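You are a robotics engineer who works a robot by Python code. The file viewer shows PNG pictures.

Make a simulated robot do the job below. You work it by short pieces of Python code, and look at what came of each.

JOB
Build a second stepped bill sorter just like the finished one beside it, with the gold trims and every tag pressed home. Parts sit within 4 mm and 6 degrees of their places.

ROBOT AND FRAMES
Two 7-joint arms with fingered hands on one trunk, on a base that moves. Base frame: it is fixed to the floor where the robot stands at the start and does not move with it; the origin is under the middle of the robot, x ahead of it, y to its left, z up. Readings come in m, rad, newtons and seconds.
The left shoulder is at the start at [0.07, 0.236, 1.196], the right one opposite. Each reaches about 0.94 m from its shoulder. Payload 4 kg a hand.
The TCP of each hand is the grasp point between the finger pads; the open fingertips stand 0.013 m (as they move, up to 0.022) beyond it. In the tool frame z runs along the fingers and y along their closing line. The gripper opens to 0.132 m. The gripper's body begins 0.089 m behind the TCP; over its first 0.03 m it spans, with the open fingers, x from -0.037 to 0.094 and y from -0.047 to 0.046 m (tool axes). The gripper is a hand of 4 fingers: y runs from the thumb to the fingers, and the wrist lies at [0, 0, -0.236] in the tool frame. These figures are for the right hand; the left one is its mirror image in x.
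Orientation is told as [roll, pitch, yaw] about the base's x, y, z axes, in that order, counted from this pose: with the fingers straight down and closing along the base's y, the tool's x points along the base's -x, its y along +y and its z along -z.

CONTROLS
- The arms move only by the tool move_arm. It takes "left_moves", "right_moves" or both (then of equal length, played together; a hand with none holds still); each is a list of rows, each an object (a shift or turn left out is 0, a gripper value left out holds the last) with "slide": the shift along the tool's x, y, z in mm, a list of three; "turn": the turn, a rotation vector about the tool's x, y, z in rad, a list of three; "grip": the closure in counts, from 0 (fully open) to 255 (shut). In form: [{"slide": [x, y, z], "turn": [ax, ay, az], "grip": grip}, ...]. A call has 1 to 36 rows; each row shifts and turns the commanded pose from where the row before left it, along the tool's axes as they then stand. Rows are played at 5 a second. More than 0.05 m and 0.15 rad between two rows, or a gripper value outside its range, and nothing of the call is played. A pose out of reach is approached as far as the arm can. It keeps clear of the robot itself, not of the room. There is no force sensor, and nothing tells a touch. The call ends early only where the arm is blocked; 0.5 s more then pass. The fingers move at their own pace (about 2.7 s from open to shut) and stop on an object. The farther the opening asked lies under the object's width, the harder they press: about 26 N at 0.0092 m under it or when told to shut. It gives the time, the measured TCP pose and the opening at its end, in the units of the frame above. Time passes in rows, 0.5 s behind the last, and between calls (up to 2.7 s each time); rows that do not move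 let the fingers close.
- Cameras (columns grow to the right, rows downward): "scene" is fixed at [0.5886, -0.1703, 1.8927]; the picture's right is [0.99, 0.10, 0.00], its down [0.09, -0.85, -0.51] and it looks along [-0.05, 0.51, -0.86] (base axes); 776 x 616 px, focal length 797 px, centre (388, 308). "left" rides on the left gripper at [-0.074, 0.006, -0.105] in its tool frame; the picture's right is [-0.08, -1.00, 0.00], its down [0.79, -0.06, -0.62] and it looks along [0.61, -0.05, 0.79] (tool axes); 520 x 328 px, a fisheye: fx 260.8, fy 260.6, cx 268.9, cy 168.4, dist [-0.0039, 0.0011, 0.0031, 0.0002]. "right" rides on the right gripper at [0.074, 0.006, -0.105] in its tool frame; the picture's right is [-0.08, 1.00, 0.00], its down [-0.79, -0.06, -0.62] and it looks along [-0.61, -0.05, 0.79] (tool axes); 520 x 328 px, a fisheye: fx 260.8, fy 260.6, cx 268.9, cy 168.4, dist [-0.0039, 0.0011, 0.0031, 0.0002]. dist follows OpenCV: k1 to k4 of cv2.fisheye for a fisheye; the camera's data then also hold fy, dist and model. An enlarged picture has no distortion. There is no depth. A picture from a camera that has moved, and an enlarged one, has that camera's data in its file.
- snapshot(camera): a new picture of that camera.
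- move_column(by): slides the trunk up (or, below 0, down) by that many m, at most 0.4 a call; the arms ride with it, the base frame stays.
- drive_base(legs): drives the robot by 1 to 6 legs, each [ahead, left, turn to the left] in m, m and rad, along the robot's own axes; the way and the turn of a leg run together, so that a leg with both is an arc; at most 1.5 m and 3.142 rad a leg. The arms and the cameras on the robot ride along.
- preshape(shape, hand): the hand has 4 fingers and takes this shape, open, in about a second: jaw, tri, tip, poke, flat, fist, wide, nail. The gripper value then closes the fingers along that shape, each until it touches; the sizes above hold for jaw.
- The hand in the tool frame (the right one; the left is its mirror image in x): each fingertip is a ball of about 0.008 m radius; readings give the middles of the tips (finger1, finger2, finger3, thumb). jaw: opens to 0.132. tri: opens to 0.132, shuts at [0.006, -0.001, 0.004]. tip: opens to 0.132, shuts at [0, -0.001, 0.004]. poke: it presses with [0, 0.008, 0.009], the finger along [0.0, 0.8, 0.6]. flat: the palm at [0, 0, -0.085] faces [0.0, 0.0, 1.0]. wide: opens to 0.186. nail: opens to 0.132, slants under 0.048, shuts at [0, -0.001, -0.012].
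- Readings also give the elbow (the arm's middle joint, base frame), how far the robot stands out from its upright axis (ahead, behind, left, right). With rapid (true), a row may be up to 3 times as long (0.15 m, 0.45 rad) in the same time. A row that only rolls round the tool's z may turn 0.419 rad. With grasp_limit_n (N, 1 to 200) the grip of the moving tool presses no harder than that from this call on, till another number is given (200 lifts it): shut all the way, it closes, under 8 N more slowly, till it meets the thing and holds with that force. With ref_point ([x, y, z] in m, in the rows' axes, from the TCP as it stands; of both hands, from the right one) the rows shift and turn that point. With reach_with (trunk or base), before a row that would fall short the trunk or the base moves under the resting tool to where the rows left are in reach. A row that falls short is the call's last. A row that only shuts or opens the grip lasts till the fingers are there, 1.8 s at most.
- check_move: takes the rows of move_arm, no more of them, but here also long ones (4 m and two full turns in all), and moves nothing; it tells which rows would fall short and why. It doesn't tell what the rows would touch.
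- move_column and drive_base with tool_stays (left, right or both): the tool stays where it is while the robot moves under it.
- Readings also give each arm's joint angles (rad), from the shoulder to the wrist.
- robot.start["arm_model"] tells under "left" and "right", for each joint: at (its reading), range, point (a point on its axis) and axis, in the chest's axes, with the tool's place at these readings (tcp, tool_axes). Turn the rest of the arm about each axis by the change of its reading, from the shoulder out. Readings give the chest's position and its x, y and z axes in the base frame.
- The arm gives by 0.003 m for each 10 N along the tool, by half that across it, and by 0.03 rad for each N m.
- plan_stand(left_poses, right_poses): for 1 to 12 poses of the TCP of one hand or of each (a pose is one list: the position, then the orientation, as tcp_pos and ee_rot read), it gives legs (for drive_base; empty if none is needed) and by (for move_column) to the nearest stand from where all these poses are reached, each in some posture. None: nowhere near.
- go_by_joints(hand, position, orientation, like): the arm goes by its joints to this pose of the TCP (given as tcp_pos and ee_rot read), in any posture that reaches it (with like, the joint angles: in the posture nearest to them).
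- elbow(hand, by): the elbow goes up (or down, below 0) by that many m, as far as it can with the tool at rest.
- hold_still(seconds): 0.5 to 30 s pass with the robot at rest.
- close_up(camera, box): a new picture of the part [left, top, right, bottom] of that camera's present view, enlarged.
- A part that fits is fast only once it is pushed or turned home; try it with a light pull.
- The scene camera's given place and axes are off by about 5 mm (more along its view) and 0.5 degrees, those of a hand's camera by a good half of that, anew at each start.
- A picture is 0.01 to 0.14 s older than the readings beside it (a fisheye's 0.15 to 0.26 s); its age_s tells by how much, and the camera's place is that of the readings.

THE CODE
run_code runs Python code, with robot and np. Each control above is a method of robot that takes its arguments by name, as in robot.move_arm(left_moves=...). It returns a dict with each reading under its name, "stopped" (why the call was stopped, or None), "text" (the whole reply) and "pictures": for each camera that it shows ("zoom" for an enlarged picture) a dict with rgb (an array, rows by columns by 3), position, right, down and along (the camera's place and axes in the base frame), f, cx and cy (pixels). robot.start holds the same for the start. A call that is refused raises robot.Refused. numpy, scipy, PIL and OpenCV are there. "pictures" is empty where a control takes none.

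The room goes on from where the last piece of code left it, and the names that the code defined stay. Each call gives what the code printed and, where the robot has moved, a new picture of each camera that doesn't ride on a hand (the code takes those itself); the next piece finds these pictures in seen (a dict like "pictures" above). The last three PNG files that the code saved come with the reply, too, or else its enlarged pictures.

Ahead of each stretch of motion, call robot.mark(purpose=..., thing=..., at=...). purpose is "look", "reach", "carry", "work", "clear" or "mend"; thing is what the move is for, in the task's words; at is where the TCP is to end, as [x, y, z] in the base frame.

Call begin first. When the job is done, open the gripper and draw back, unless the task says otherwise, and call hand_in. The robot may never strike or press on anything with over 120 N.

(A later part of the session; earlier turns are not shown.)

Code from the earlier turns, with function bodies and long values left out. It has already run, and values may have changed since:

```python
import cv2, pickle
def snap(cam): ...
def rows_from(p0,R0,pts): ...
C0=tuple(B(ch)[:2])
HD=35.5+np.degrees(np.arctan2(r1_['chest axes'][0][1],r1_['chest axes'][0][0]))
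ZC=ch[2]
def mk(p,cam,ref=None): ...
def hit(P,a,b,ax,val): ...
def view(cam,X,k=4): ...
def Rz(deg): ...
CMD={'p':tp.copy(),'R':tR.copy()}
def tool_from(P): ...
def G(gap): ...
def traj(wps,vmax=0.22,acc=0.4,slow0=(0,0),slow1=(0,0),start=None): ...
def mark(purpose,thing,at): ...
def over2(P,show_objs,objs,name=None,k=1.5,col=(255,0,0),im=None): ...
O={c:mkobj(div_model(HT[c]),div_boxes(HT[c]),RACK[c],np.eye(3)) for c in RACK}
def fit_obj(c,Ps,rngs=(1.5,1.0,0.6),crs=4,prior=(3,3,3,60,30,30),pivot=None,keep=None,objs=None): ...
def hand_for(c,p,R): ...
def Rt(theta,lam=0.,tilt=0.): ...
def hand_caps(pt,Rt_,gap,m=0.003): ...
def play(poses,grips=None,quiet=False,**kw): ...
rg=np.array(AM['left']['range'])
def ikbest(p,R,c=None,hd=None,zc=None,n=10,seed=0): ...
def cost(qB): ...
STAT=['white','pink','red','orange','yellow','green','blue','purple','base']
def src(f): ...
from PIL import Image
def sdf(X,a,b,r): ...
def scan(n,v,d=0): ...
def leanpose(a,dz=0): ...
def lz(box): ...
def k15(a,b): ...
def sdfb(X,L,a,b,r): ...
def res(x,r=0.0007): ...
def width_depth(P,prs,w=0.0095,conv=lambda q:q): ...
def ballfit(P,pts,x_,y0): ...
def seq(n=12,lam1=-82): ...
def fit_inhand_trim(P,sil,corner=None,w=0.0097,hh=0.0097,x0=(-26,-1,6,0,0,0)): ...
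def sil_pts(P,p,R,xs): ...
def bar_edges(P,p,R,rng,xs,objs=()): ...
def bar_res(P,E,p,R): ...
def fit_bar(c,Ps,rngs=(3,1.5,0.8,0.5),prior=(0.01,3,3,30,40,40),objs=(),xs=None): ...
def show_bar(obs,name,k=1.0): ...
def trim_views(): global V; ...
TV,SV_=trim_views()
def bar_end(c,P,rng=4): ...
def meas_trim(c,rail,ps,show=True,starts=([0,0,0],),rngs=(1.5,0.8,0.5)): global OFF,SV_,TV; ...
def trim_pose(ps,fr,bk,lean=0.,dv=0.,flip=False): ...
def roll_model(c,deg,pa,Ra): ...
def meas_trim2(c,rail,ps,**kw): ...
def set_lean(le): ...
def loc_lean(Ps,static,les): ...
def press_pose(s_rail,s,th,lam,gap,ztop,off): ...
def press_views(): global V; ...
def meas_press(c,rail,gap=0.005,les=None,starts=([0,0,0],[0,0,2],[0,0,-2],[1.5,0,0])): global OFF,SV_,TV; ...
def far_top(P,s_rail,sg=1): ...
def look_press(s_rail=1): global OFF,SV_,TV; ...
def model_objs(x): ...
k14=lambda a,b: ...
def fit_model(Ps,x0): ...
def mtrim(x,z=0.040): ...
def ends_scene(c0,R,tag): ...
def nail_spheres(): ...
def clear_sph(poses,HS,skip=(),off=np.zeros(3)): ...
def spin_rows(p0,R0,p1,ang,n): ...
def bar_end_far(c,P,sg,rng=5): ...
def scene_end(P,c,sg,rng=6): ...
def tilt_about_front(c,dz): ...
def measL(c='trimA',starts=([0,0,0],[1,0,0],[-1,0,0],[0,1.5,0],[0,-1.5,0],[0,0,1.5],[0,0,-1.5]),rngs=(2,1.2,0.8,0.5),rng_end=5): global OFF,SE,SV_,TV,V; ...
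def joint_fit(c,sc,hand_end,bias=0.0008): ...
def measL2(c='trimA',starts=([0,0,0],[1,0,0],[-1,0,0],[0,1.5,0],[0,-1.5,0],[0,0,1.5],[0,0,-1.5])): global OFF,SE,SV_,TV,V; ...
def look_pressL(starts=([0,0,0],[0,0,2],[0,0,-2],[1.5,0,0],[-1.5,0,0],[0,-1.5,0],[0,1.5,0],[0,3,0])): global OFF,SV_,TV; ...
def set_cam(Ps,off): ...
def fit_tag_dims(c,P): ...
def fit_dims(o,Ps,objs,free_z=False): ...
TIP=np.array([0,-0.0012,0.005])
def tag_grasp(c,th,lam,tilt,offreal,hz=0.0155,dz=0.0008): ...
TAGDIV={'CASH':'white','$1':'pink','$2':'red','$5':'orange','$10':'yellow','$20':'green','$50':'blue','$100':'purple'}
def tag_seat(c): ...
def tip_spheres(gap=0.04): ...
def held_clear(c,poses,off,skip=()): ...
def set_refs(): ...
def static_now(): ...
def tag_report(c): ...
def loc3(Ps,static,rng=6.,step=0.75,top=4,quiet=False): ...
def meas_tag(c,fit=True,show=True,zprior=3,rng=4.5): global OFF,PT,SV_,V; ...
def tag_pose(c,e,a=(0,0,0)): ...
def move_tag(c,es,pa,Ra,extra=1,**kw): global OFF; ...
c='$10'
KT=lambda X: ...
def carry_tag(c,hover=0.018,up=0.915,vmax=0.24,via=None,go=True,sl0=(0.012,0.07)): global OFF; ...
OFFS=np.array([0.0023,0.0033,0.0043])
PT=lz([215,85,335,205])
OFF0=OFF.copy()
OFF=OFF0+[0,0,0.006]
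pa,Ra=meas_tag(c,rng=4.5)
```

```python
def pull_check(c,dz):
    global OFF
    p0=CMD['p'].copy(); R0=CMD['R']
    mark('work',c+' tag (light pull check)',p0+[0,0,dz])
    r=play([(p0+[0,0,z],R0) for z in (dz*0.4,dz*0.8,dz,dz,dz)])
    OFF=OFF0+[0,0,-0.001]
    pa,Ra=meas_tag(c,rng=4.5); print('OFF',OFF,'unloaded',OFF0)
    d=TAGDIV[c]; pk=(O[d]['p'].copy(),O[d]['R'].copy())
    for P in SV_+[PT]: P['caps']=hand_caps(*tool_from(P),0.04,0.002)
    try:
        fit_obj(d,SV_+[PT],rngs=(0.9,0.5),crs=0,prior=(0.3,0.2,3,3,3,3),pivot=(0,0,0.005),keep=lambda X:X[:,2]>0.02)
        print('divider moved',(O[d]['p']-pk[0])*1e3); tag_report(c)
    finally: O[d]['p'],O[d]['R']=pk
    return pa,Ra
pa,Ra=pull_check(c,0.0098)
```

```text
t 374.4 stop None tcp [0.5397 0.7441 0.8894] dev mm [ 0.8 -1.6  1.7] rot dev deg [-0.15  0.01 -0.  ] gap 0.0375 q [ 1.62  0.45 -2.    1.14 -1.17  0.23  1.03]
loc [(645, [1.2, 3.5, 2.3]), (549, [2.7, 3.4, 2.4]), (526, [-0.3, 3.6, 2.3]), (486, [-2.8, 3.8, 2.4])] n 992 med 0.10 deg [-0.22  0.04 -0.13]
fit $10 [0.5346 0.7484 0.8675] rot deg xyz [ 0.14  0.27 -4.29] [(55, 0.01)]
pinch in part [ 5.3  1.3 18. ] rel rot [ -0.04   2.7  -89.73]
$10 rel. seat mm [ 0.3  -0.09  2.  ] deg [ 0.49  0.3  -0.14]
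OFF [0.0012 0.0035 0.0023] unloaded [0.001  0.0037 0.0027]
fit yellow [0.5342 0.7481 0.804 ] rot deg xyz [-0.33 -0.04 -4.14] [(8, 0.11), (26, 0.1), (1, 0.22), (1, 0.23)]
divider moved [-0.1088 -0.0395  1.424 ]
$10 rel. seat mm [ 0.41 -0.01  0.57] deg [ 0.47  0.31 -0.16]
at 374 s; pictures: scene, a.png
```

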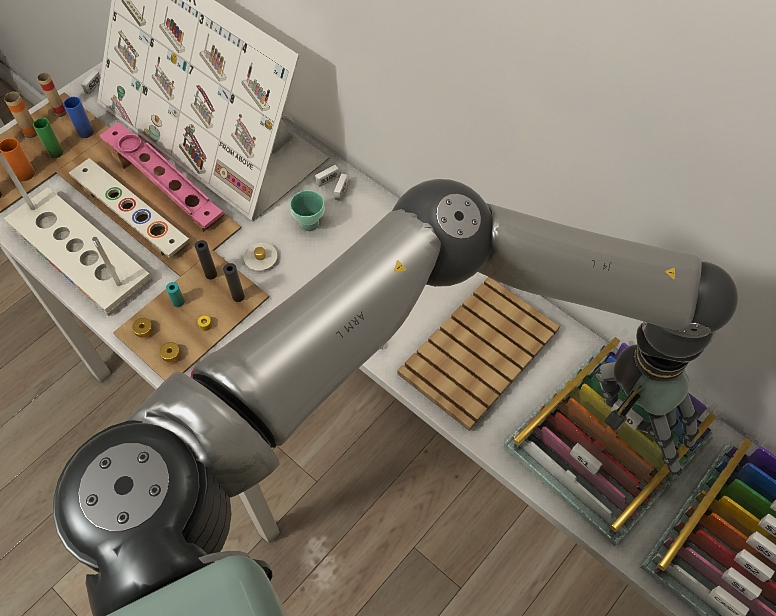

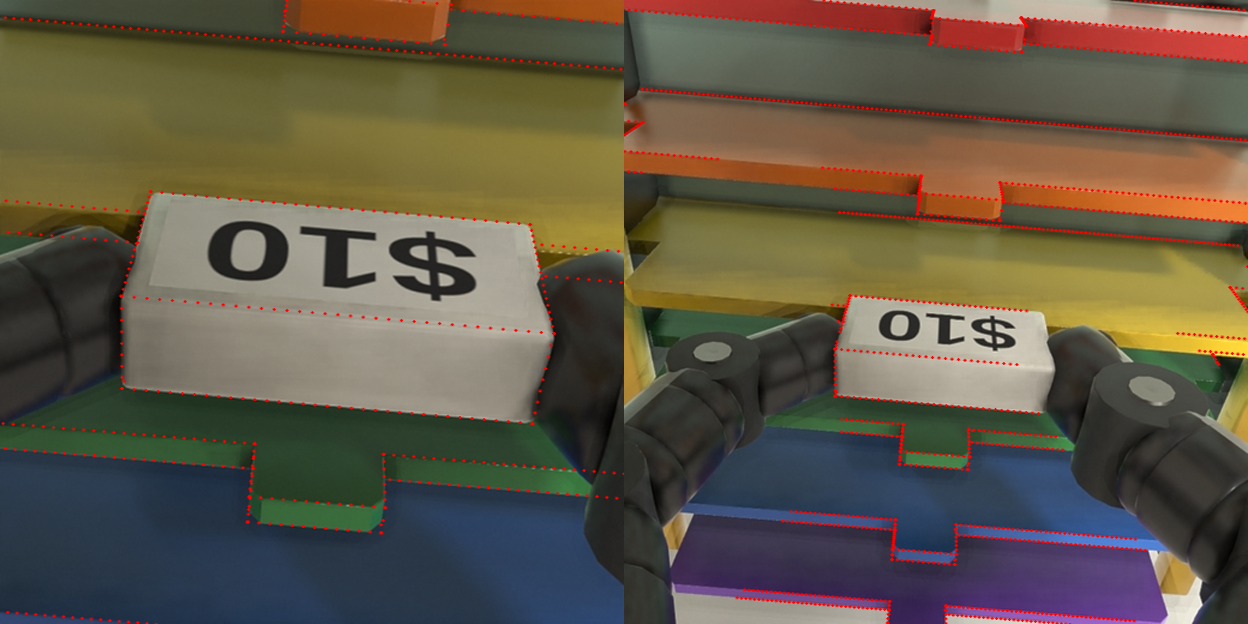

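```python
print(np.round(rg,2), C0,HD,ZC)
ps,Rs5=tag_seat('$5'); pin=ps+[0,0,0.0155]
for name,th,ti in (('A',85.8,75),('A',85.8,60),('B',265.8,-75),('B',265.8,-60)):
    R=Rt(th,0,ti); p=pin-R@TIP
    for zc in (1.29,1.2,1.1,1.0):
        print(name,ti,zc,ikbest(p,R,zc=zc,n=12)[:3])
pc5=O['$5']['p']+O['$5']['R']@[0,0,0.0135]; print(pc5)
for name,th,ti in (('A',294.2,-15),('A',294.2,-30),('B',114.2,15),('B',114.2,30)):
    R=Rt(th,0,ti); p=pc5-R@TIP
    for zc in (1.29,1.15):
        print('pick',name,ti,zc,ikbest(p,R,zc=zc,n=12)[:3])
```

```text
[[-1.15  2.97]
 [-0.4   2.57]
 [-2.57  2.57]
 [ 0.03  2.51]
 [-1.47  1.47]
 [-2.01  2.01]
 [-3.    3.  ]] (np.float64(0.50771729255629), np.float64(0.06157963006799171)) 68.5023689995354 1.2914
A 75 1.29 [(0.59, [-0.02, 0.2, -0.59, 1.73, 0.88, -0.41, 1.64], [0.27, 0.25, 0.95]), (0.58, [-0.03, 0.18, -0.56, 1.74, 0.86, -0.4, 1.63], [0.28, 0.24, 0.95]), (0.57, [-0.03, 0.17, -0.55, 1.74, 0.85, -0.39, 1.62], [0.28, 0.24, 0.95])]
A 75 1.2 [(0.53, [0.0, 0.14, -0.53, 1.97, 0.94, -0.57, 1.38], [0.29, 0.25, 0.86]), (0.53, [0.0, 0.14, -0.53, 1.97, 0.94, -0.57, 1.38], [0.29, 0.25, 0.86]), (0.47, [0.04, 0.2, -0.59, 1.96, 0.99, -0.6, 1.42], [0.28, 0.26, 0.86])]
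A 75 1.1 [(0.36, [0.11, -0.0, -0.48, 2.15, 1.09, -0.72, 0.98], [0.35, 0.27, 0.76]), (0.36, [0.11, -0.0, -0.48, 2.15, 1.09, -0.72, 0.98], [0.35, 0.27, 0.76]), (0.36, [0.11, -0.0, -0.48, 2.15, 1.09, -0.72, 0.98], [0.35, 0.27, 0.76])]
A 75 1.0 [(0.19, [1.56, 0.89, -1.9, 2.29, 0.61, -1.68, 2.81], [0.17, 0.53, 0.99]), (0.19, [1.56, 0.89, -1.9, 2.29, 0.61, -1.68, 2.81], [0.17, 0.53, 0.99]), (0.19, [1.56, 0.89, -1.9, 2.29, 0.61, -1.68, 2.81], [0.17, 0.53, 0.99])]
A 60 1.29 [(0.55, [0.06, 0.21, -0.57, 1.83, 0.91, -0.81, 1.55], [0.28, 0.28, 0.95]), (0.55, [0.06, 0.21, -0.57, 1.83, 0.91, -0.81, 1.55], [0.28, 0.28, 0.95]), (0.46, [1.4, 0.61, -2.1, 1.85, -0.69, -1.34, -1.91], [0.26, 0.55, 1.22])]
A 60 1.2 [(0.49, [1.0, 0.79, -1.33, 2.03, -0.95, -1.45, -2.24], [0.19, 0.5, 1.06]), (0.49, [1.0, 0.79, -1.33, 2.03, -0.95, -1.45, -2.24], [0.19, 0.5, 1.06]), (0.49, [1.0, 0.79, -1.33, 2.03, -0.95, -1.45, -2.24], [0.19, 0.5, 1.06])]
A 60 1.1 [(0.33, [0.97, 0.83, -1.39, 2.18, 0.8, -1.63, 2.36], [0.18, 0.5, 0.96]), (0.33, [0.97, 0.83, -1.39, 2.18, 0.8, -1.63, 2.36], [0.18, 0.5, 0.96]), (0.33, [0.97, 0.83, -1.39, 2.18, 0.8, -1.63, 2.36], [0.18, 0.5, 0.96])]
A 60 1.0 [(0.2, [2.37, 0.41, -2.32, 2.2, -1.26, -0.59, -1.14], [0.3, 0.48, 1.22]), (0.2, [2.37, 0.41, -2.32, 2.2, -1.26, -0.59, -1.14], [0.3, 0.48, 1.22]), (0.2, [2.37, 0.41, -2.32, 2.2, -1.26, -0.59, -1.14], [0.3, 0.48, 1.22])]
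B -75 1.29 [(0.57, [-0.0, 0.21, -0.61, 1.73, 0.9, -0.42, -1.49], [0.27, 0.25, 0.95]), (0.57, [-0.0, 0.21, -0.61, 1.73, 0.9, -0.42, -1.49], [0.27, 0.25, 0.95]), (0.57, [-0.0, 0.21, -0.61, 1.73, 0.9, -0.42, -1.49], [0.27, 0.25, 0.95])]
B -75 1.2 [(0.5, [0.02, 0.16, -0.56, 1.96, 0.96, -0.58, -1.75], [0.29, 0.26, 0.86]), (0.5, [0.02, 0.16, -0.56, 1.96, 0.96, -0.58, -1.75], [0.29, 0.26, 0.86]), (0.5, [0.02, 0.16, -0.56, 1.96, 0.96, -0.58, -1.75], [0.29, 0.26, 0.86])]
B -75 1.1 [(0.35, [0.12, 0.01, -0.5, 2.15, 1.11, -0.73, -2.16], [0.35, 0.27, 0.76]), (0.35, [0.12, 0.01, -0.5, 2.15, 1.11, -0.73, -2.16], [0.35, 0.27, 0.76]), (0.35, [0.12, 0.01, -0.5, 2.15, 1.11, -0.73, -2.16], [0.35, 0.27, 0.76])]
B -75 1.0 [(0.22, [0.98, 0.87, -1.08, 2.29, -0.25, -1.67, 0.02], [0.16, 0.5, 0.88]), (0.22, [0.9, 0.83, -0.96, 2.29, -0.41, -1.67, 0.08], [0.17, 0.49, 0.86]), (0.22, [0.9, 0.83, -0.96, 2.29, -0.41, -1.67, 0.08], [0.17, 0.49, 0.86])]
B -60 1.29 [(0.67, [0.97, 0.73, -1.84, 1.84, 0.79, -1.32, -0.36], [0.2, 0.5, 1.13]), (0.67, [0.97, 0.73, -1.84, 1.84, 0.78, -1.33, -0.35], [0.2, 0.5, 1.13]), (0.66, [1.02, 0.74, -1.88, 1.85, 0.71, -1.34, -0.25], [0.2, 0.5, 1.14])]
B -60 1.2 [(0.46, [0.97, 0.85, -1.41, 2.06, -0.39, -1.46, 0.42], [0.17, 0.49, 1.06]), (0.46, [0.97, 0.84, -1.39, 2.05, -0.48, -1.46, 0.49], [0.17, 0.5, 1.06]), (0.46, [0.97, 0.83, -1.36, 2.05, -0.59, -1.46, 0.59], [0.17, 0.5, 1.06])]
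B -60 1.1 [(0.32, [0.72, 0.79, -1.01, 2.2, 0.25, -1.61, -0.49], [0.17, 0.47, 0.92]), (0.32, [0.57, 0.7, -0.72, 2.19, -0.26, -1.61, -0.22], [0.19, 0.44, 0.88]), (0.32, [0.57, 0.7, -0.73, 2.2, -0.25, -1.61, -0.22], [0.19, 0.45, 0.88])]
B -60 1.0 [(0.2, [2.36, 0.4, -2.31, 2.2, -1.27, -0.59, 2.01], [0.3, 0.48, 1.22]), (0.2, [2.36, 0.4, -2.31, 2.2, -1.27, -0.59, 2.01], [0.3, 0.48, 1.22]), (0.2, [2.36, 0.4, -2.31, 2.2, -1.27, -0.59, 2.01], [0.3, 0.48, 1.22])]
[0.1652 0.6297 0.805 ]
pick A -15 1.29 [(0.5, [0.65, 1.46, -1.17, 1.85, -0.97, -0.45, 1.07], [0.02, 0.38, 1.25]), (0.5, [0.65, 1.46, -1.17, 1.85, -0.97, -0.45, 1.07], [0.02, 0.38, 1.25]), (0.5, [0.65, 1.46, -1.17, 1.85, -0.97, -0.45, 1.07], [0.02, 0.38, 1.25])]
pick A -15 1.15 [(0.43, [-0.23, 1.95, -0.22, 2.09, -0.94, -0.15, 1.34], [0.03, 0.38, 1.26]), (0.43, [-0.24, 1.97, -0.22, 2.09, -0.92, -0.14, 1.35], [0.04, 0.38, 1.27]), (0.43, [-0.24, 1.97, -0.22, 2.09, -0.92, -0.14, 1.35], [0.04, 0.38, 1.27])]
pick A -30 1.29 [(0.52, [-0.3, 0.27, 0.59, 1.99, -0.8, -1.28, -0.36], [0.18, 0.18, 0.97]), (0.52, [-0.3, 0.27, 0.59, 1.99, -0.8, -1.28, -0.36], [0.18, 0.18, 0.97]), (0.52, [-0.3, 0.27, 0.59, 1.99, -0.8, -1.28, -0.36], [0.18, 0.18, 0.97])]
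pick A -30 1.15 [(0.26, [-0.11, 1.86, -0.35, 2.25, -0.95, -0.56, 1.4], [0.02, 0.37, 1.24]), (0.26, [-0.15, 1.89, -0.33, 2.25, -0.92, -0.56, 1.41], [0.02, 0.37, 1.25]), (0.26, [-0.15, 1.89, -0.33, 2.25, -0.92, -0.56, 1.41], [0.02, 0.37, 1.25])]
pick B 15 1.29 [(0.51, [0.7, 1.47, -1.23, 1.86, -0.96, -0.45, -2.07], [0.01, 0.38, 1.25]), (0.51, [0.7, 1.47, -1.23, 1.86, -0.96, -0.45, -2.07], [0.01, 0.38, 1.25]), (0.51, [0.7, 1.47, -1.23, 1.86, -0.96, -0.45, -2.07], [0.01, 0.38, 1.25])]
pick B 15 1.15 [(0.43, [-0.22, 1.96, -0.24, 2.09, -0.92, -0.14, -1.8], [0.03, 0.38, 1.27]), (0.43, [-0.22, 1.96, -0.24, 2.09, -0.93, -0.14, -1.8], [0.03, 0.38, 1.27]), (0.42, [-0.23, 1.98, -0.24, 2.09, -0.9, -0.13, -1.79], [0.04, 0.38, 1.27])]
pick B 30 1.29 [(0.51, [0.36, 1.5, -1.05, 2.0, -0.68, -0.8, -2.12], [0.01, 0.37, 1.25]), (0.51, [0.36, 1.5, -1.05, 2.0, -0.68, -0.8, -2.12], [0.01, 0.37, 1.25]), (0.51, [0.36, 1.5, -1.05, 2.0, -0.68, -0.8, -2.12], [0.01, 0.37, 1.25])]
pick B 30 1.15 [(0.26, [-0.15, 1.91, -0.35, 2.26, -0.9, -0.55, -1.73], [0.02, 0.37, 1.25]), (0.26, [-0.15, 1.91, -0.35, 2.26, -0.9, -0.55, -1.73], [0.02, 0.37, 1.25]), (0.26, [-0.15, 1.91, -0.35, 2.26, -0.9, -0.55, -1.73], [0.02, 0.37, 1.25])]
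at 374 s; pictures: none, as the robot has not moved
```

```python
O['$10']['p'],O['$10']['R']=tag_seat('$10')
if '$10' not in STAT: STAT.append('$10')
c='$5'
p0=CMD['p'].copy(); R0=CMD['R']
R5=Rt(294.2,-5,-20); print(R5, R5[:,1]@O[c]['R'])
pc5=O[c]['p']+O[c]['R']@[0,0,0.013]
ph=pc5+[0,0,0.035]
Rp5=(tag_seat(c)[1]@Rz(180))@O[c]['R'].T@R5; print(Rp5)
pp=tag_seat(c)[0]+[0,0,0.013]
seq=[(p0+[0,0,0.06],R0),(ph+[0.05,0,0.08],R5),(ph,R5),(pc5,R5),(ph+[0,0,0.1],R5)]
mid=Rt(294.2-100,-3,0)
seq+=[(np.array([0.33,0.66,0.96]),mid),(pp+[0,0,0.06],Rp5),(pp,Rp5)]
t=robot.check_move(left_moves=rows_from(CMD['p'],CMD['R'],[(p,R,None) for p,R in seq])); print(t['text'])
```

```text
[[-0.3852  0.9209 -0.0602]
 [ 0.8571  0.3812  0.3465]
 [ 0.342   0.0819 -0.9361]] [0.9962 0.0819 0.0293]
[[-0.0244 -0.9995 -0.0189]
 [-0.3475 -0.0092  0.9376]
 [-0.9374  0.0294 -0.3471]]
left hand would fall short: row 7, 8 (row 7: joint 3, 5 at its end (1 is at the shoulder); short by 0.027 m and 0.279 rad; another posture of the arm reaches the last pose; with reach_with the robot looks for a place from which the rows are in reach)
left fingertips at the last pose, as now bent (base frame): [[0.786, 0.332, 0.899], [0.837, 0.292, 0.874], [0.785, 0.318, 0.854], [0.88, 0.26, 0.873]]
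at 374 s; pictures: scene
```

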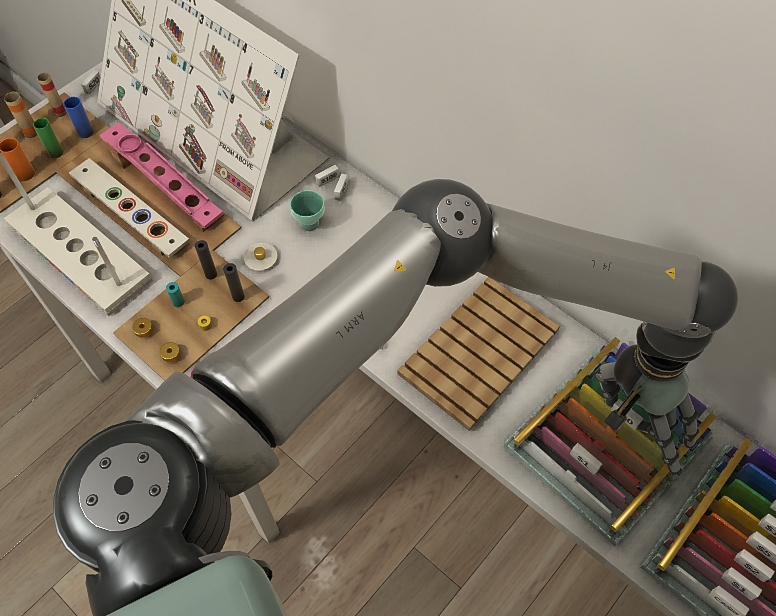

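```python
sol=ikbest(pp,Rp5,n=60)
for s in sorted(sol,key=lambda a:a[2][2])[::3]: print(s)
def chk(seq):
    t=robot.check_move(left_moves=rows_from(CMD['p'],CMD['R'],[(p,R,None) for p,R in seq])); return t['text'].split('\n')[0][:230]
base_seq=[(p0+[0,0,0.06],R0),(ph+[0.05,0,0.08],R5),(pc5,R5),(ph+[0,0,0.1],R5)]
for al in (20,25,30,35):
  R5_=Rt(294.2,-5,-al); Rp_=(tag_seat(c)[1]@Rz(180))@O[c]['R'].T@R5_
  for name,mids in (('a',[(np.array([0.3,0.66,0.96]),Rt(190,0,0)),(np.array([0.45,0.68,0.96]),Rt(90,0,20))]),
                  ('b',[(np.array([0.25,0.68,0.96]),Rt(266,0,-65)),(np.array([0.4,0.7,0.98]),Rt(266,0,-65)@Rz(90)),(np.array([0.45,0.7,0.98]),Rt(266,0,-65)@Rz(170))]),
                  ('c',[(np.array([0.25,0.68,0.96]),Rt(266,0,-65)),(np.array([0.4,0.7,0.98]),Rt(266,0,-65)@Rz(-90)),(np.array([0.45,0.7,0.98]),Rt(266,0,-65)@Rz(-170))])):
    print(al,name,chk(base_seq+mids+[(pp+[0,0,0.04],Rp_),(pp,Rp_)]))
```

```text
(0.5, [0.03, 0.1, -0.56, 1.7, 0.97, -0.5, 1.51], [0.31, 0.25, 0.95])
(0.5, [0.03, 0.1, -0.56, 1.7, 0.97, -0.5, 1.51], [0.31, 0.25, 0.95])
(0.5, [0.03, 0.1, -0.56, 1.7, 0.97, -0.5, 1.51], [0.31, 0.25, 0.95])
(0.5, [0.03, 0.1, -0.56, 1.7, 0.97, -0.5, 1.51], [0.31, 0.25, 0.95])
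(0.5, [0.03, 0.1, -0.56, 1.7, 0.97, -0.5, 1.51], [0.31, 0.25, 0.95])
(0.5, [0.03, 0.1, -0.56, 1.7, 0.97, -0.5, 1.51], [0.31, 0.25, 0.95])
(0.47, [0.05, 0.13, -0.59, 1.7, 1.0, -0.52, 1.53], [0.31, 0.26, 0.95])
(0.32, [0.16, 0.28, -0.82, 1.67, 1.15, -0.65, 1.67], [0.27, 0.31, 0.96])
(0.27, [0.21, 0.32, -0.9, 1.66, 1.19, -0.69, 1.71], [0.27, 0.33, 0.97])
(0.12, [1.25, 0.44, -2.44, 1.66, 1.21, -1.56, 2.88], [0.3, 0.54, 1.17])
(0.45, [1.27, 0.5, -2.05, 1.72, -0.85, -1.56, -1.74], [0.29, 0.54, 1.19])
(0.45, [1.27, 0.5, -2.05, 1.72, -0.85, -1.56, -1.74], [0.29, 0.54, 1.19])
(0.45, [1.27, 0.5, -2.05, 1.72, -0.85, -1.56, -1.74], [0.29, 0.54, 1.19])
20 a left hand would fall short: row 7, 8 (row 7: joint 3, 5 at its end (1 is at the shoulder); short by 0.008 m and 0.087 rad; another posture of the arm reaches the last pose; with reach_with the robot looks for a place from which th
20 b left hand would fall short: row 7, 8 (row 7: joint 5, 7 at its end (1 is at the shoulder); short by 0.026 m and 0.698 rad; another posture of the arm reaches the last pose; with reach_with the robot looks for a place from which th
20 c every row is in reach
25 a every row is in reach
25 b left hand would fall short: row 7 (row 7: joint 5, 7 at its end (1 is at the shoulder); short by 0.026 m and 0.698 rad; another posture of the arm reaches the last pose; with reach_with the robot looks for a place from which the r
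25 c every row is in reach
30 a every row is in reach
30 b left hand would fall short: row 7 (row 7: joint 5, 7 at its end (1 is at the shoulder); short by 0.026 m and 0.698 rad; another posture of the arm reaches the last pose; with reach_with the robot looks for a place from which the r
30 c every row is in reach
35 a every row is in reach
35 b left hand would fall short: row 7 (row 7: joint 5, 7 at its end (1 is at the shoulder); short by 0.026 m and 0.698 rad; another posture of the arm reaches the last pose; with reach_with the robot looks for a place from which the r
35 c every row is in reach
at 374 s; pictures: scene
```

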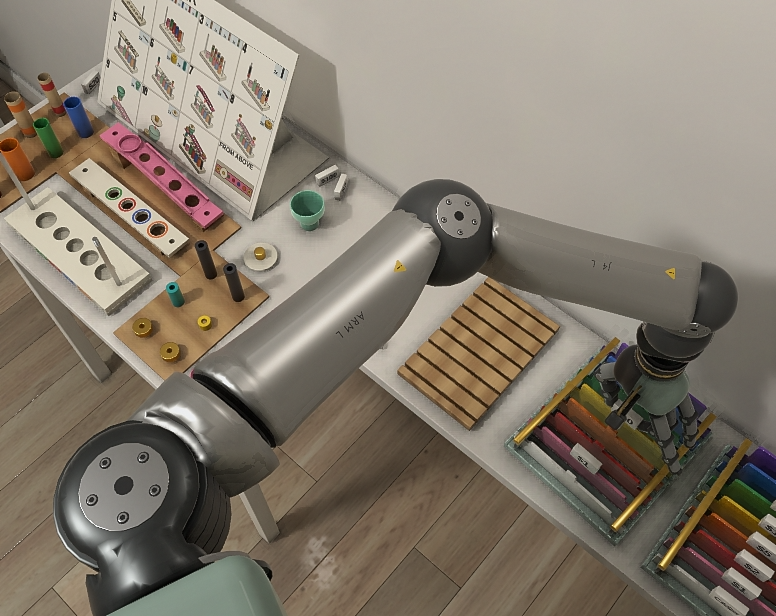

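```python
OFF=OFFS.copy()
pre=[(p0+[0,0,-0.003],R0),(p0+[0,0,-0.005],R0),(p0+[0,0,-0.005],R0),(p0+[0,0,-0.0045],R0),(p0+[0,0,-0.004],R0),(p0+[0,0,-0.003],R0)]
pm=np.array([0.36,0.69,0.94]); Rm=Rt(280,-3,-10)
poses,fr=traj([(p0+[0,0,0.05],R0,0.035),(pm,Rm)],vmax=0.24,slow0=(0.012,0.08),start=pre[-1])
print(clear_sph(poses,tip_spheres(0.058),off=OFF))
mark('clear','$10 tag',pm)
g=G(0.060)
r=play(pre+poses,[None,None,g,g,g,g]+[g]*len(poses))
mark('reach','$5 tag',pc5)
r=robot.preshape(shape='nail',hand='left'); print(r['left_finger_gap'],r['left_fingertips'])
```

```text
{'$10': 1.2}
t 378.6 stop None tcp [0.3585 0.6896 0.9438] dev mm [-1.5 -0.4  3.8] rot dev deg [-0.01 -0.1  -0.31] gap 0.0599 q [ 1.78  1.08 -1.97  1.86 -1.24 -0.12  1.31]
0.1309 [[-0.0235, 0.1024, -0.0118], [-0.0004, 0.0723, 0.0053], [0.023, 0.1003, -0.0099], [-0.0001, -0.0717, 0.0051]]
at 380 s; pictures: scene
```

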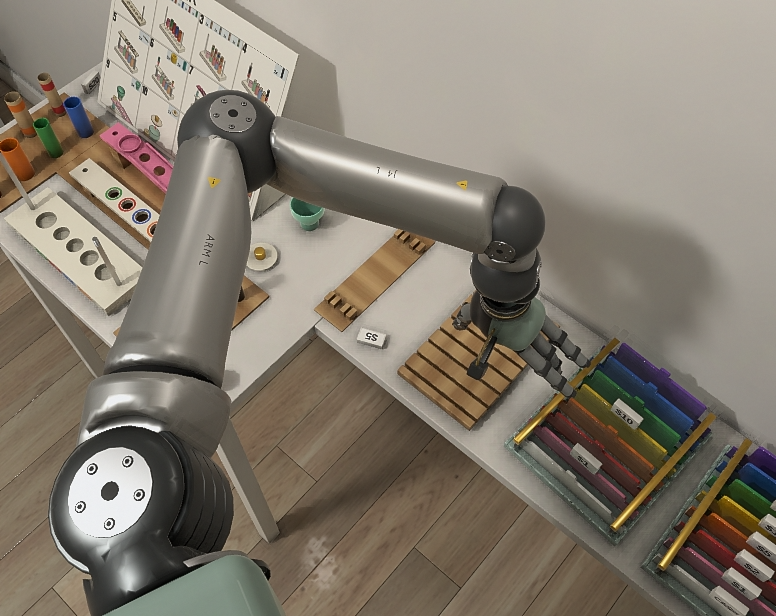

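```python
R5=Rt(294.2-2,-5,-25)
ph=pc5+[0,0,0.030]
poses,fr=traj([(ph+[0.02,0,0.05],R5,0.04),(ph,R5)],vmax=0.2,slow1=(0.015,0.08))
g=G(0.048)
r=play(poses+[poses[-1]]*2,[g]*(len(poses)+2)); print(r['left_fingertips'])
V=snap('left'); PT=lz([170,60,380,240]); S1=view('scene',pc5+[0.02,0,0.03],5)
Image.fromarray(PT['rgb']).save('a.png'); Image.fromarray(S1['rgb']).save('b.png')
```

```text
t 382.8 stop None tcp [0.1645 0.6305 0.834 ] dev mm [-0.5  0.4 -1. ] rot dev deg [ 0.06 -0.19 -0.09] gap 0.0489 q [ 1.52  1.64 -2.14  2.04 -0.67 -0.58  0.93]
[[-0.0233, 0.0969, -0.0071], [0.0002, 0.0322, -0.0118], [0.023, 0.0991, -0.0094], [0.0002, -0.0333, -0.0121]]
at 383 s; pictures: scene, a.png, b.png
```

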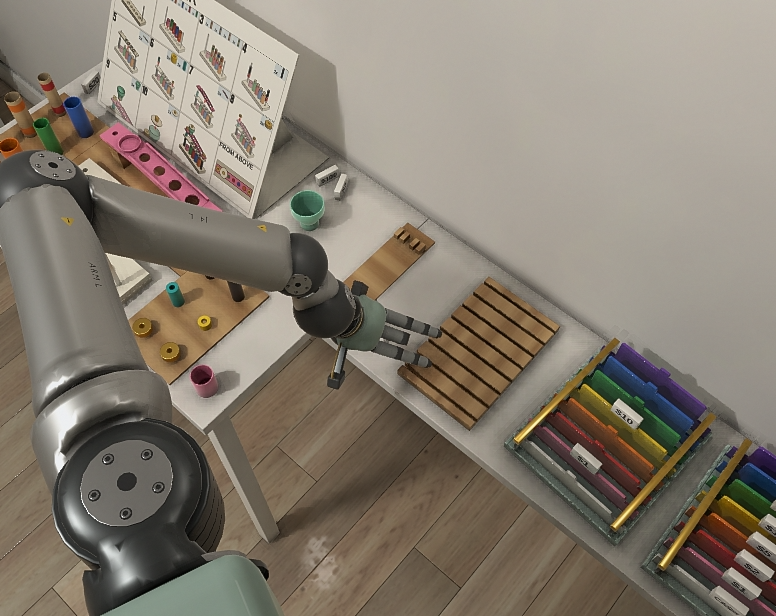

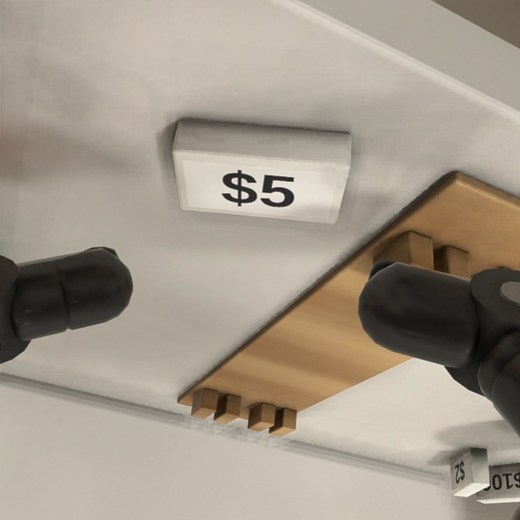

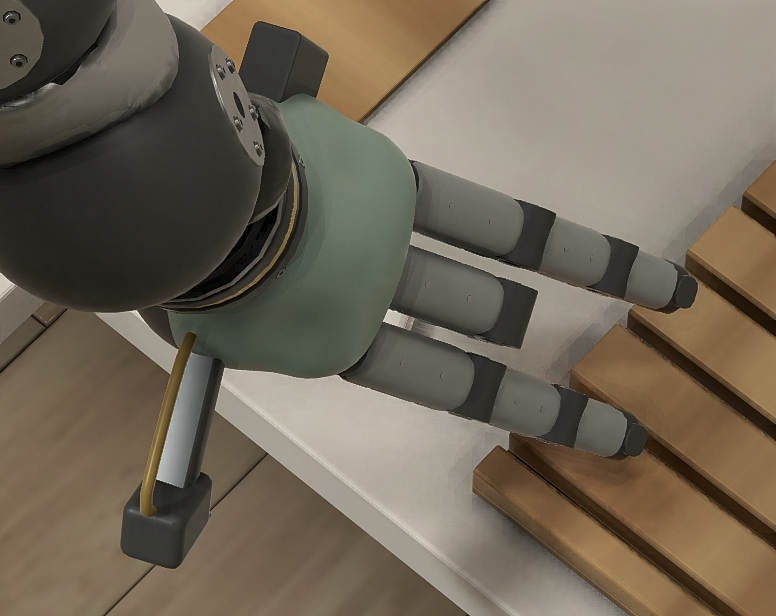

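```python
PT=lz([220,80,330,170]); PT['caps']=[]
off=np.array([0.0015,0.0021,0.003]); pa,Ra=set_cam([PT],off)
p5old=O[c]['p'].copy()
fit_obj(c,[PT],crs=5,rngs=(1.2,0.7,0.4),prior=(5,5,3,3,60,3),pivot=(0,0,0.011)); print((O[c]['p']-p5old)*1e3)
VV=mk(V,'left'); VV['d']=PT['d']
print(O['bars']['boxes'])
S2=view('scene',[0.235,0.62,0.81],6)
im=over2(PT,[O[c]],O.values(),k=1.0)
Image.fromarray(np.hstack([im,over2(VV,[O[c],O['bars'],O['holder']],O.values(),k=520/328)[:520,:780]])).save('a.png')
over2(S2,[O['bars']],O.values(),'b.png',k=1.0);
```

```text
fit $5 [0.16   0.6446 0.8044] rot deg xyz [90.03  0.   23.85] [(70, 0.12)]
[ 0.2992  2.5875 -0.5638]
[(array([-0.07  , -0.0255,  0.    ]), array([ 0.07  , -0.0025,  0.012 ])), (array([-0.07  ,  0.0025,  0.    ]), array([0.07  , 0.0255, 0.012 ])), (array([-0.07  ,  0.0305,  0.    ]), array([0.07  , 0.0535, 0.012 ])), (array([-0.07  ,  0.0585,  0.    ]), array([0.07  , 0.0815, 0.012 ])), (array([-0.07  ,  0.0865,  0.    ]), array([0.07  , 0.1095, 0.012 ])), (array([-0.07  ,  0.1145,  0.    ]), array([0.07  , 0.1375, 0.012 ])), (array([-0.07  ,  0.1425,  0.    ]), array([0.07  , 0.1655, 0.012 ])), (array([-0.07  ,  0.1705,  0.    ]), array([0.07  , 0.1935, 0.012 ])), (array([-0.07  ,  0.1985,  0.    ]), array([0.07  , 0.2215, 0.012 ]))]
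Traceback (most recent call last):
  File "code289", line 9, in <module>
    Image.fromarray(np.hstack([im,over2(VV,[O[c],O['bars'],O['holder']],O.values(),k=520/328)[:520,:780]])).save('a.png')
                                  ~~~~~^^^^^^^^^^^^^^^^^^^^^^^^^^^^^^^^^^^^^^^^^^^^^^^^^^^^^^
  File "code30", line 62, in over2
    Xl=np.concatenate([a+np.linspace(0,1,max(3,int(np.linalg.norm(b-a)/0.0012)))[:,None]*(b-a) for a,b in o['segs']])
ValueError: need at least one array to concatenate
at 383 s; pictures: 1947_zoom.png, 1949_zoom.png
```

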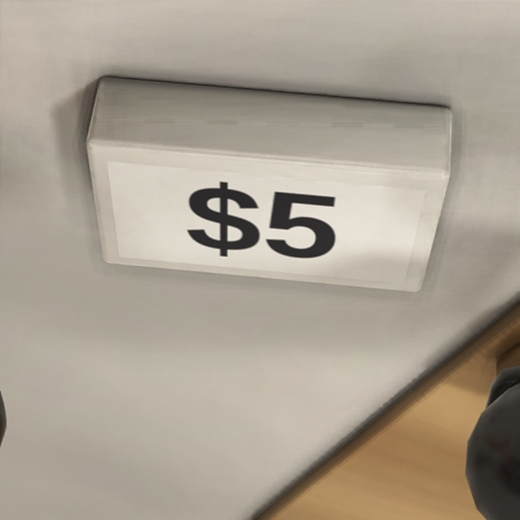

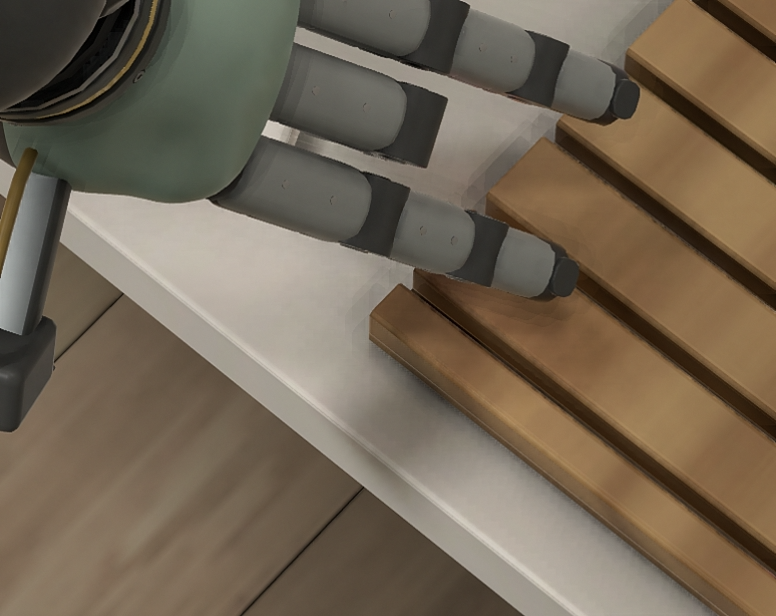

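```python
for a,b,z in ((370,316,0.812),(399,284,0.812),(370,338,0.7995),(487,195,0.812),(543,138,0.812),(745,612,0.812)): print(np.round(hit(S2,a,b,2,z),4))
over2(PT,[O[c]],O.values(),'a.png',k=1.2)
cen=O[c]['p']+O[c]['R']@[0,0,0.011]; print(cen)
Rn=Rt(203.85,0,0); NP=np.array([0,-0.001,-0.012])
pn=np.array([cen[0]-0.0015,cen[1]-0.0021,0.7955])-np.r_[(Rn@NP)[:2],0]-np.r_[(Rn@[-0.0014,0,0])[:2],0]; print(pn)
print(chk([(pn+[0,0,0.04],Rn),(pn,Rn),(pn+[0,0,0.04],Rn),(np.array([0.242,0.624,0.83]),Rt(135,0,0)),(np.array([0.242,0.624,0.81]),Rt(135,0,0)),(np.array([0.242,0.624,0.86]),Rt(135,0,0)),(np.array([0.242,0.624,0.85]),Rt(225,0,-45)),(np.array([0.242,0.624,0.82]),Rt(225,0,-45)),(np.array([0.3,0.64,0.95]),Rt(225,0,-45)),(np.array([0.45,0.68,0.95]),Rt(266,0,-45)@Rz(-90)),(pp+[0,0,0.04],Rt(86,0,45)),(pp,Rt(86,0,45))]))
```

```text
[0.2332 0.6146 0.812 ]
[0.2328 0.6262 0.812 ]
[0.2333 0.6147 0.7995]
[0.2329 0.6602 0.812 ]
[0.2329 0.6822 0.812 ]
[0.3539 0.6149 0.812 ]
[0.1644 0.6346 0.8044]
[0.1646 0.6321 0.7955]
every row is in reach
at 383 s; pictures: scene, a.png
```

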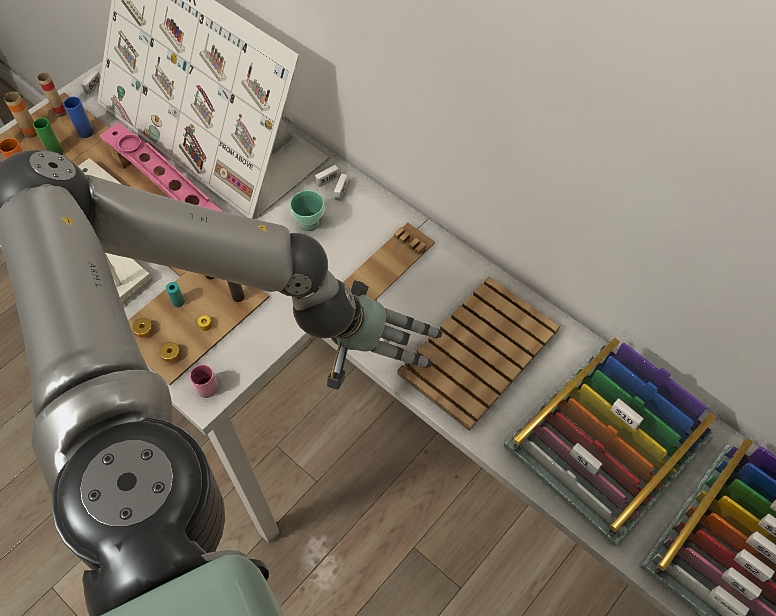

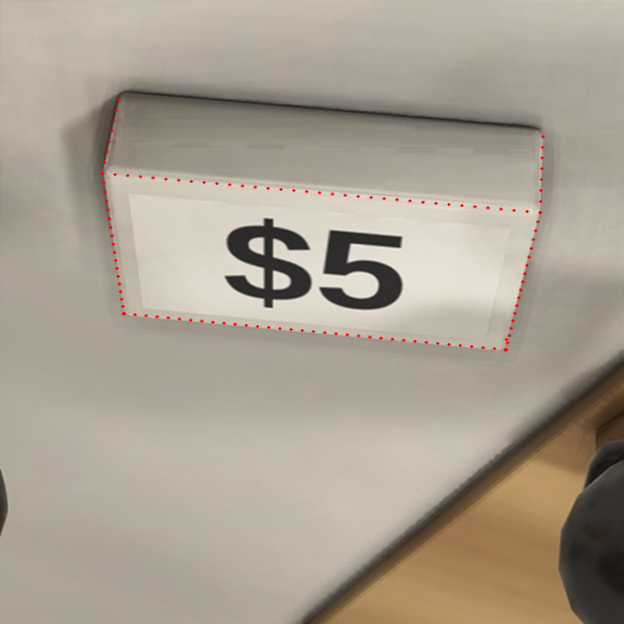

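```python
mark('mend','$5 tag (lying on its face)',pn)
poses,fr=traj([(pn+[0,0,0.028],Rn,0.01),(pn+[0,0,0.006],Rn)],vmax=0.24,slow1=(0.012,0.06))
def nail_sph(gap):
    S=nail_spheres().copy(); d=(gap-0.006)/2
    S[:12,1]+=d; S[18:30,1]-=d; return S
print(len(poses),clear_sph(poses,nail_sph(0.036),off=np.array([0.0015,0.002,0.002])))
g=G(0.036)
r=play(poses+[poses[-1]]*2,[g]*(len(poses)+2)); print(r['left_fingertips'])
V=snap('left'); PT=lz([205,70,345,230]); pa,Ra=set_cam([PT],off); PT['caps']=[]
over2(PT,[O[c]],O.values(),'a.png',k=1.2);
```

```text
15 {'bars': 6.0, '$5': 7.8, 'shelf': 7.0}
t 386.3 stop None tcp [0.1671 0.6305 0.802 ] dev mm [ 2.5 -1.6  0.5] rot dev deg [-0.01 -0.26  0.39] gap 0.0362 q [ 1.5   1.36 -2.07  1.63 -1.   -0.04 -0.52]
[[-0.023, 0.1032, -0.0119], [-0.0003, 0.0263, -0.0109], [0.0224, 0.1013, -0.0123], [0.0001, -0.0284, -0.0117]]
at 386 s; pictures: scene, a.png
```

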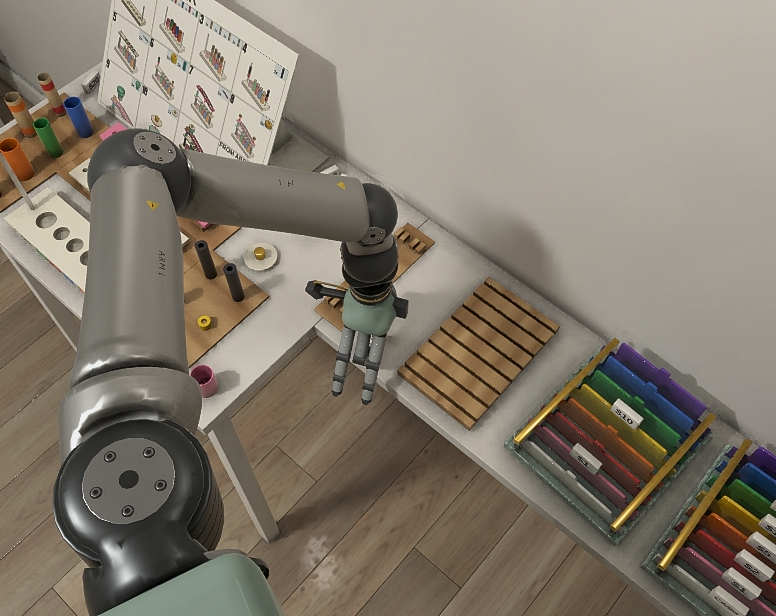

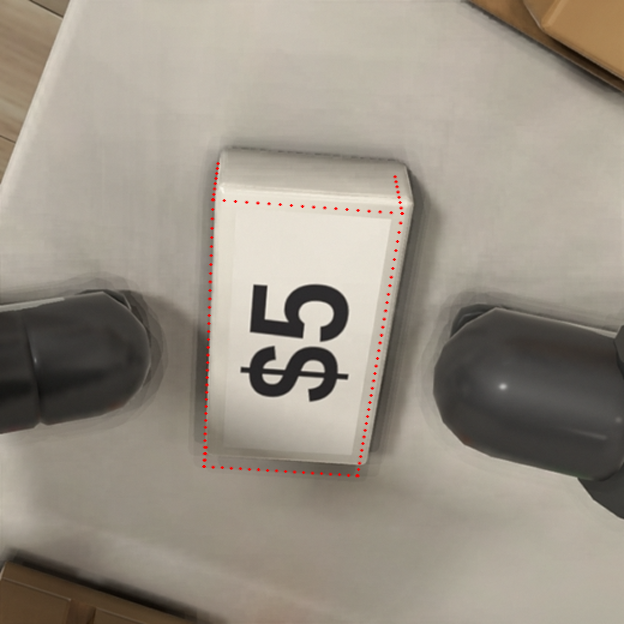

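```python
fit_obj(c,[PT],crs=3,rngs=(1.2,0.7,0.4),prior=(3,3,3,3,30,3),pivot=(0,0,0.011))
print('tag centre in tool',Ra.T@(O[c]['p']+O[c]['R']@[0,0,0.011]-pa)*1e3)
pn2=pn+[-0.001,0.0005,-0.0005]
r=play([(pn2+[0,0,0.003],Rn),(pn2,Rn),(pn2,Rn)],[g]*3)
r=play([(pn2,Rn)]*2,[255]*2,grasp_limit_n=7); print(r['left_fingertips'])
V=snap('left'); PT=lz([205,70,345,230]); Image.fromarray(PT['rgb']).save('a.png')
```

```text
fit $5 [0.1567 0.6435 0.8083] rot deg xyz [90.03 -0.   23.57] [(72, 0.02)]
tag centre in tool [-5.2598 -1.2209 -3.5539]
t 387.2 stop None tcp [0.1647 0.6323 0.7969] dev mm [ 1.1 -0.3  1.9] rot dev deg [ 0.12 -0.26  0.39] gap 0.0365 q [ 1.49  1.35 -2.08  1.61 -0.98 -0.04 -0.52]
t 388.1 stop None tcp [0.1648 0.6321 0.7967] dev mm [ 1.2 -0.5  1.7] rot dev deg [ 0.12 -0.26  0.39] gap 0.0237 q [ 1.49  1.35 -2.08  1.61 -0.98 -0.04 -0.52]
[[-0.023, 0.1032, -0.0119], [0.0001, 0.0185, -0.0114], [0.0224, 0.1013, -0.0123], [0.0001, -0.0224, -0.0128]]
at 388 s; pictures: scene, a.png
```

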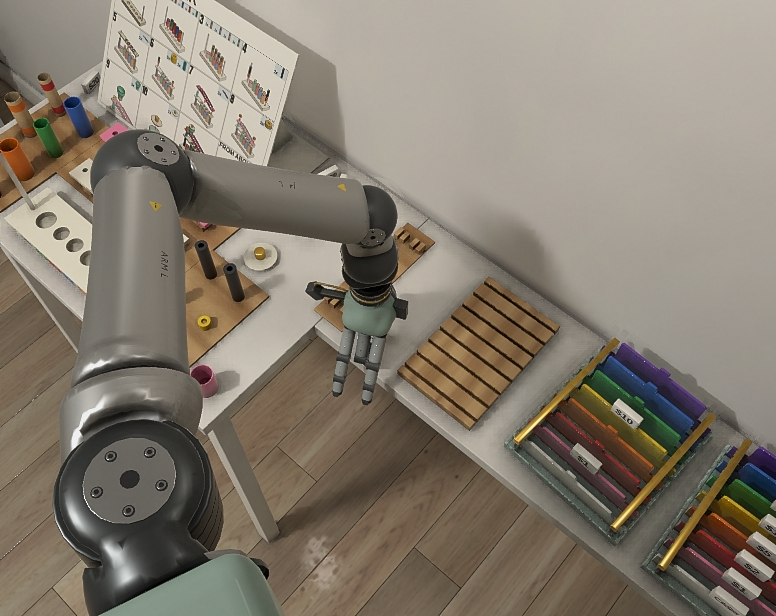

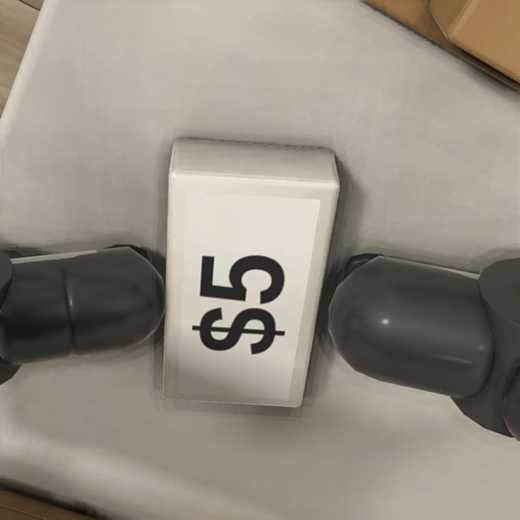

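```python
Rc=Rt(135,0,0); cor=np.array([0.233,0.6147,0])+0.0125*np.array([0.7071,0.7071,0])
hc=np.array([-0.003,-0.002,-0.008])
pcor=np.array([cor[0]-0.0015,cor[1]-0.0021,pn2[2]+0.0125])-np.r_[(Rc@hc)[:2],0]
mark('mend','$5 tag to the rack corner',pcor)
pre=[(pn2,Rn),(pn2+[0,0,0.008],Rn),(pn2+[0,0,0.016],Rn)]
r=play(pre+[(pn2+[0,0,0.022],Rn)],[255]*4); print(r['left_fingertips'])
V=snap('left'); PT=lz([205,70,345,230]); Image.fromarray(PT['rgb']).save('a.png')
```

```text
t 389.4 stop None tcp [0.1661 0.6328 0.8177] dev mm [2.5 0.2 0.7] rot dev deg [ 0.12 -0.26  0.39] gap 0.0179 q [ 1.52  1.39 -2.05  1.65 -1.05 -0.05 -0.52]
[[-0.0232, 0.0879, -0.0006], [0.0003, 0.0159, -0.0107], [0.0241, 0.0848, 0.0013], [0.0002, -0.0199, -0.0131]]
at 389 s; pictures: scene, a.png
```

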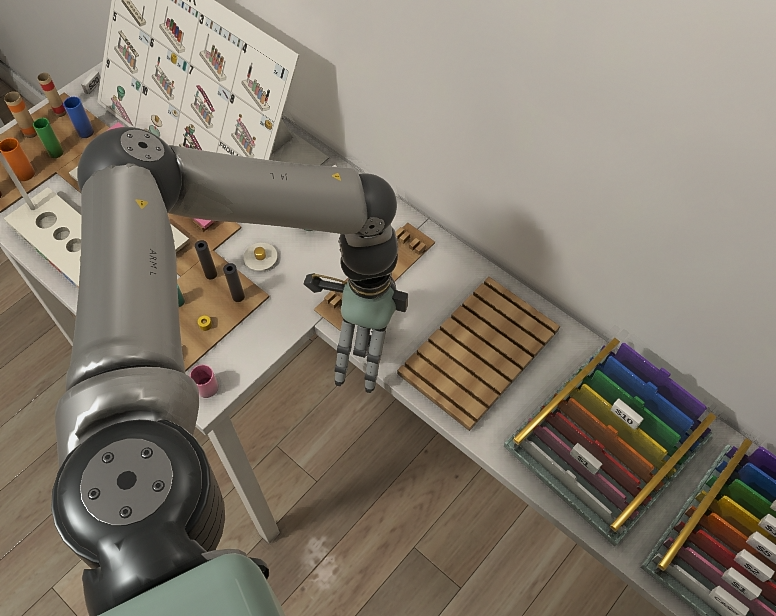

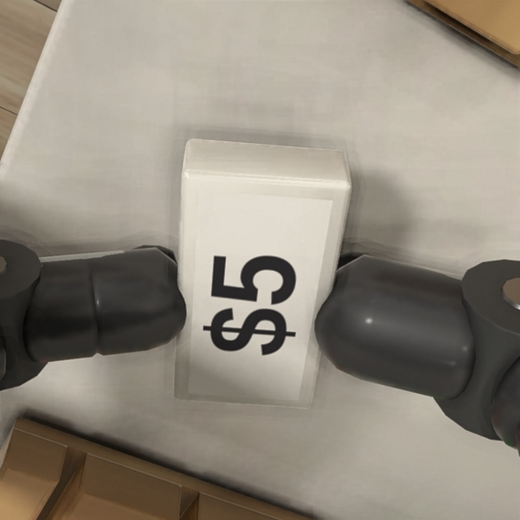

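```python
poses,fr=traj([(np.array([0.2,0.63,0.826]),Rt(170,0,0),0.03),(pcor+[0,0,0.012],Rc,0.008),(pcor+[0,0,0.005],Rc)],vmax=0.2,slow1=(0.008,0.05))
r=play(poses+[poses[-1]]*2)
V=snap('left'); PT=lz([185,50,365,250]); S2=view('scene',[0.235,0.62,0.81],6)
Image.fromarray(np.hstack([cv2.resize(PT['rgb'],(616,616))[:, :560],S2['rgb'][:,50:750]])).save('a.png')
```

```text
t 392.5 stop None tcp [0.2423 0.6177 0.8147] dev mm [ 1.3 -0.2  2.2] rot dev deg [-0.04 -0.04 -0.15] gap 0.0179 q [ 1.58  1.26 -2.13  1.78 -1.03 -0.1  -1.49]
at 393 s; pictures: scene, a.png
```

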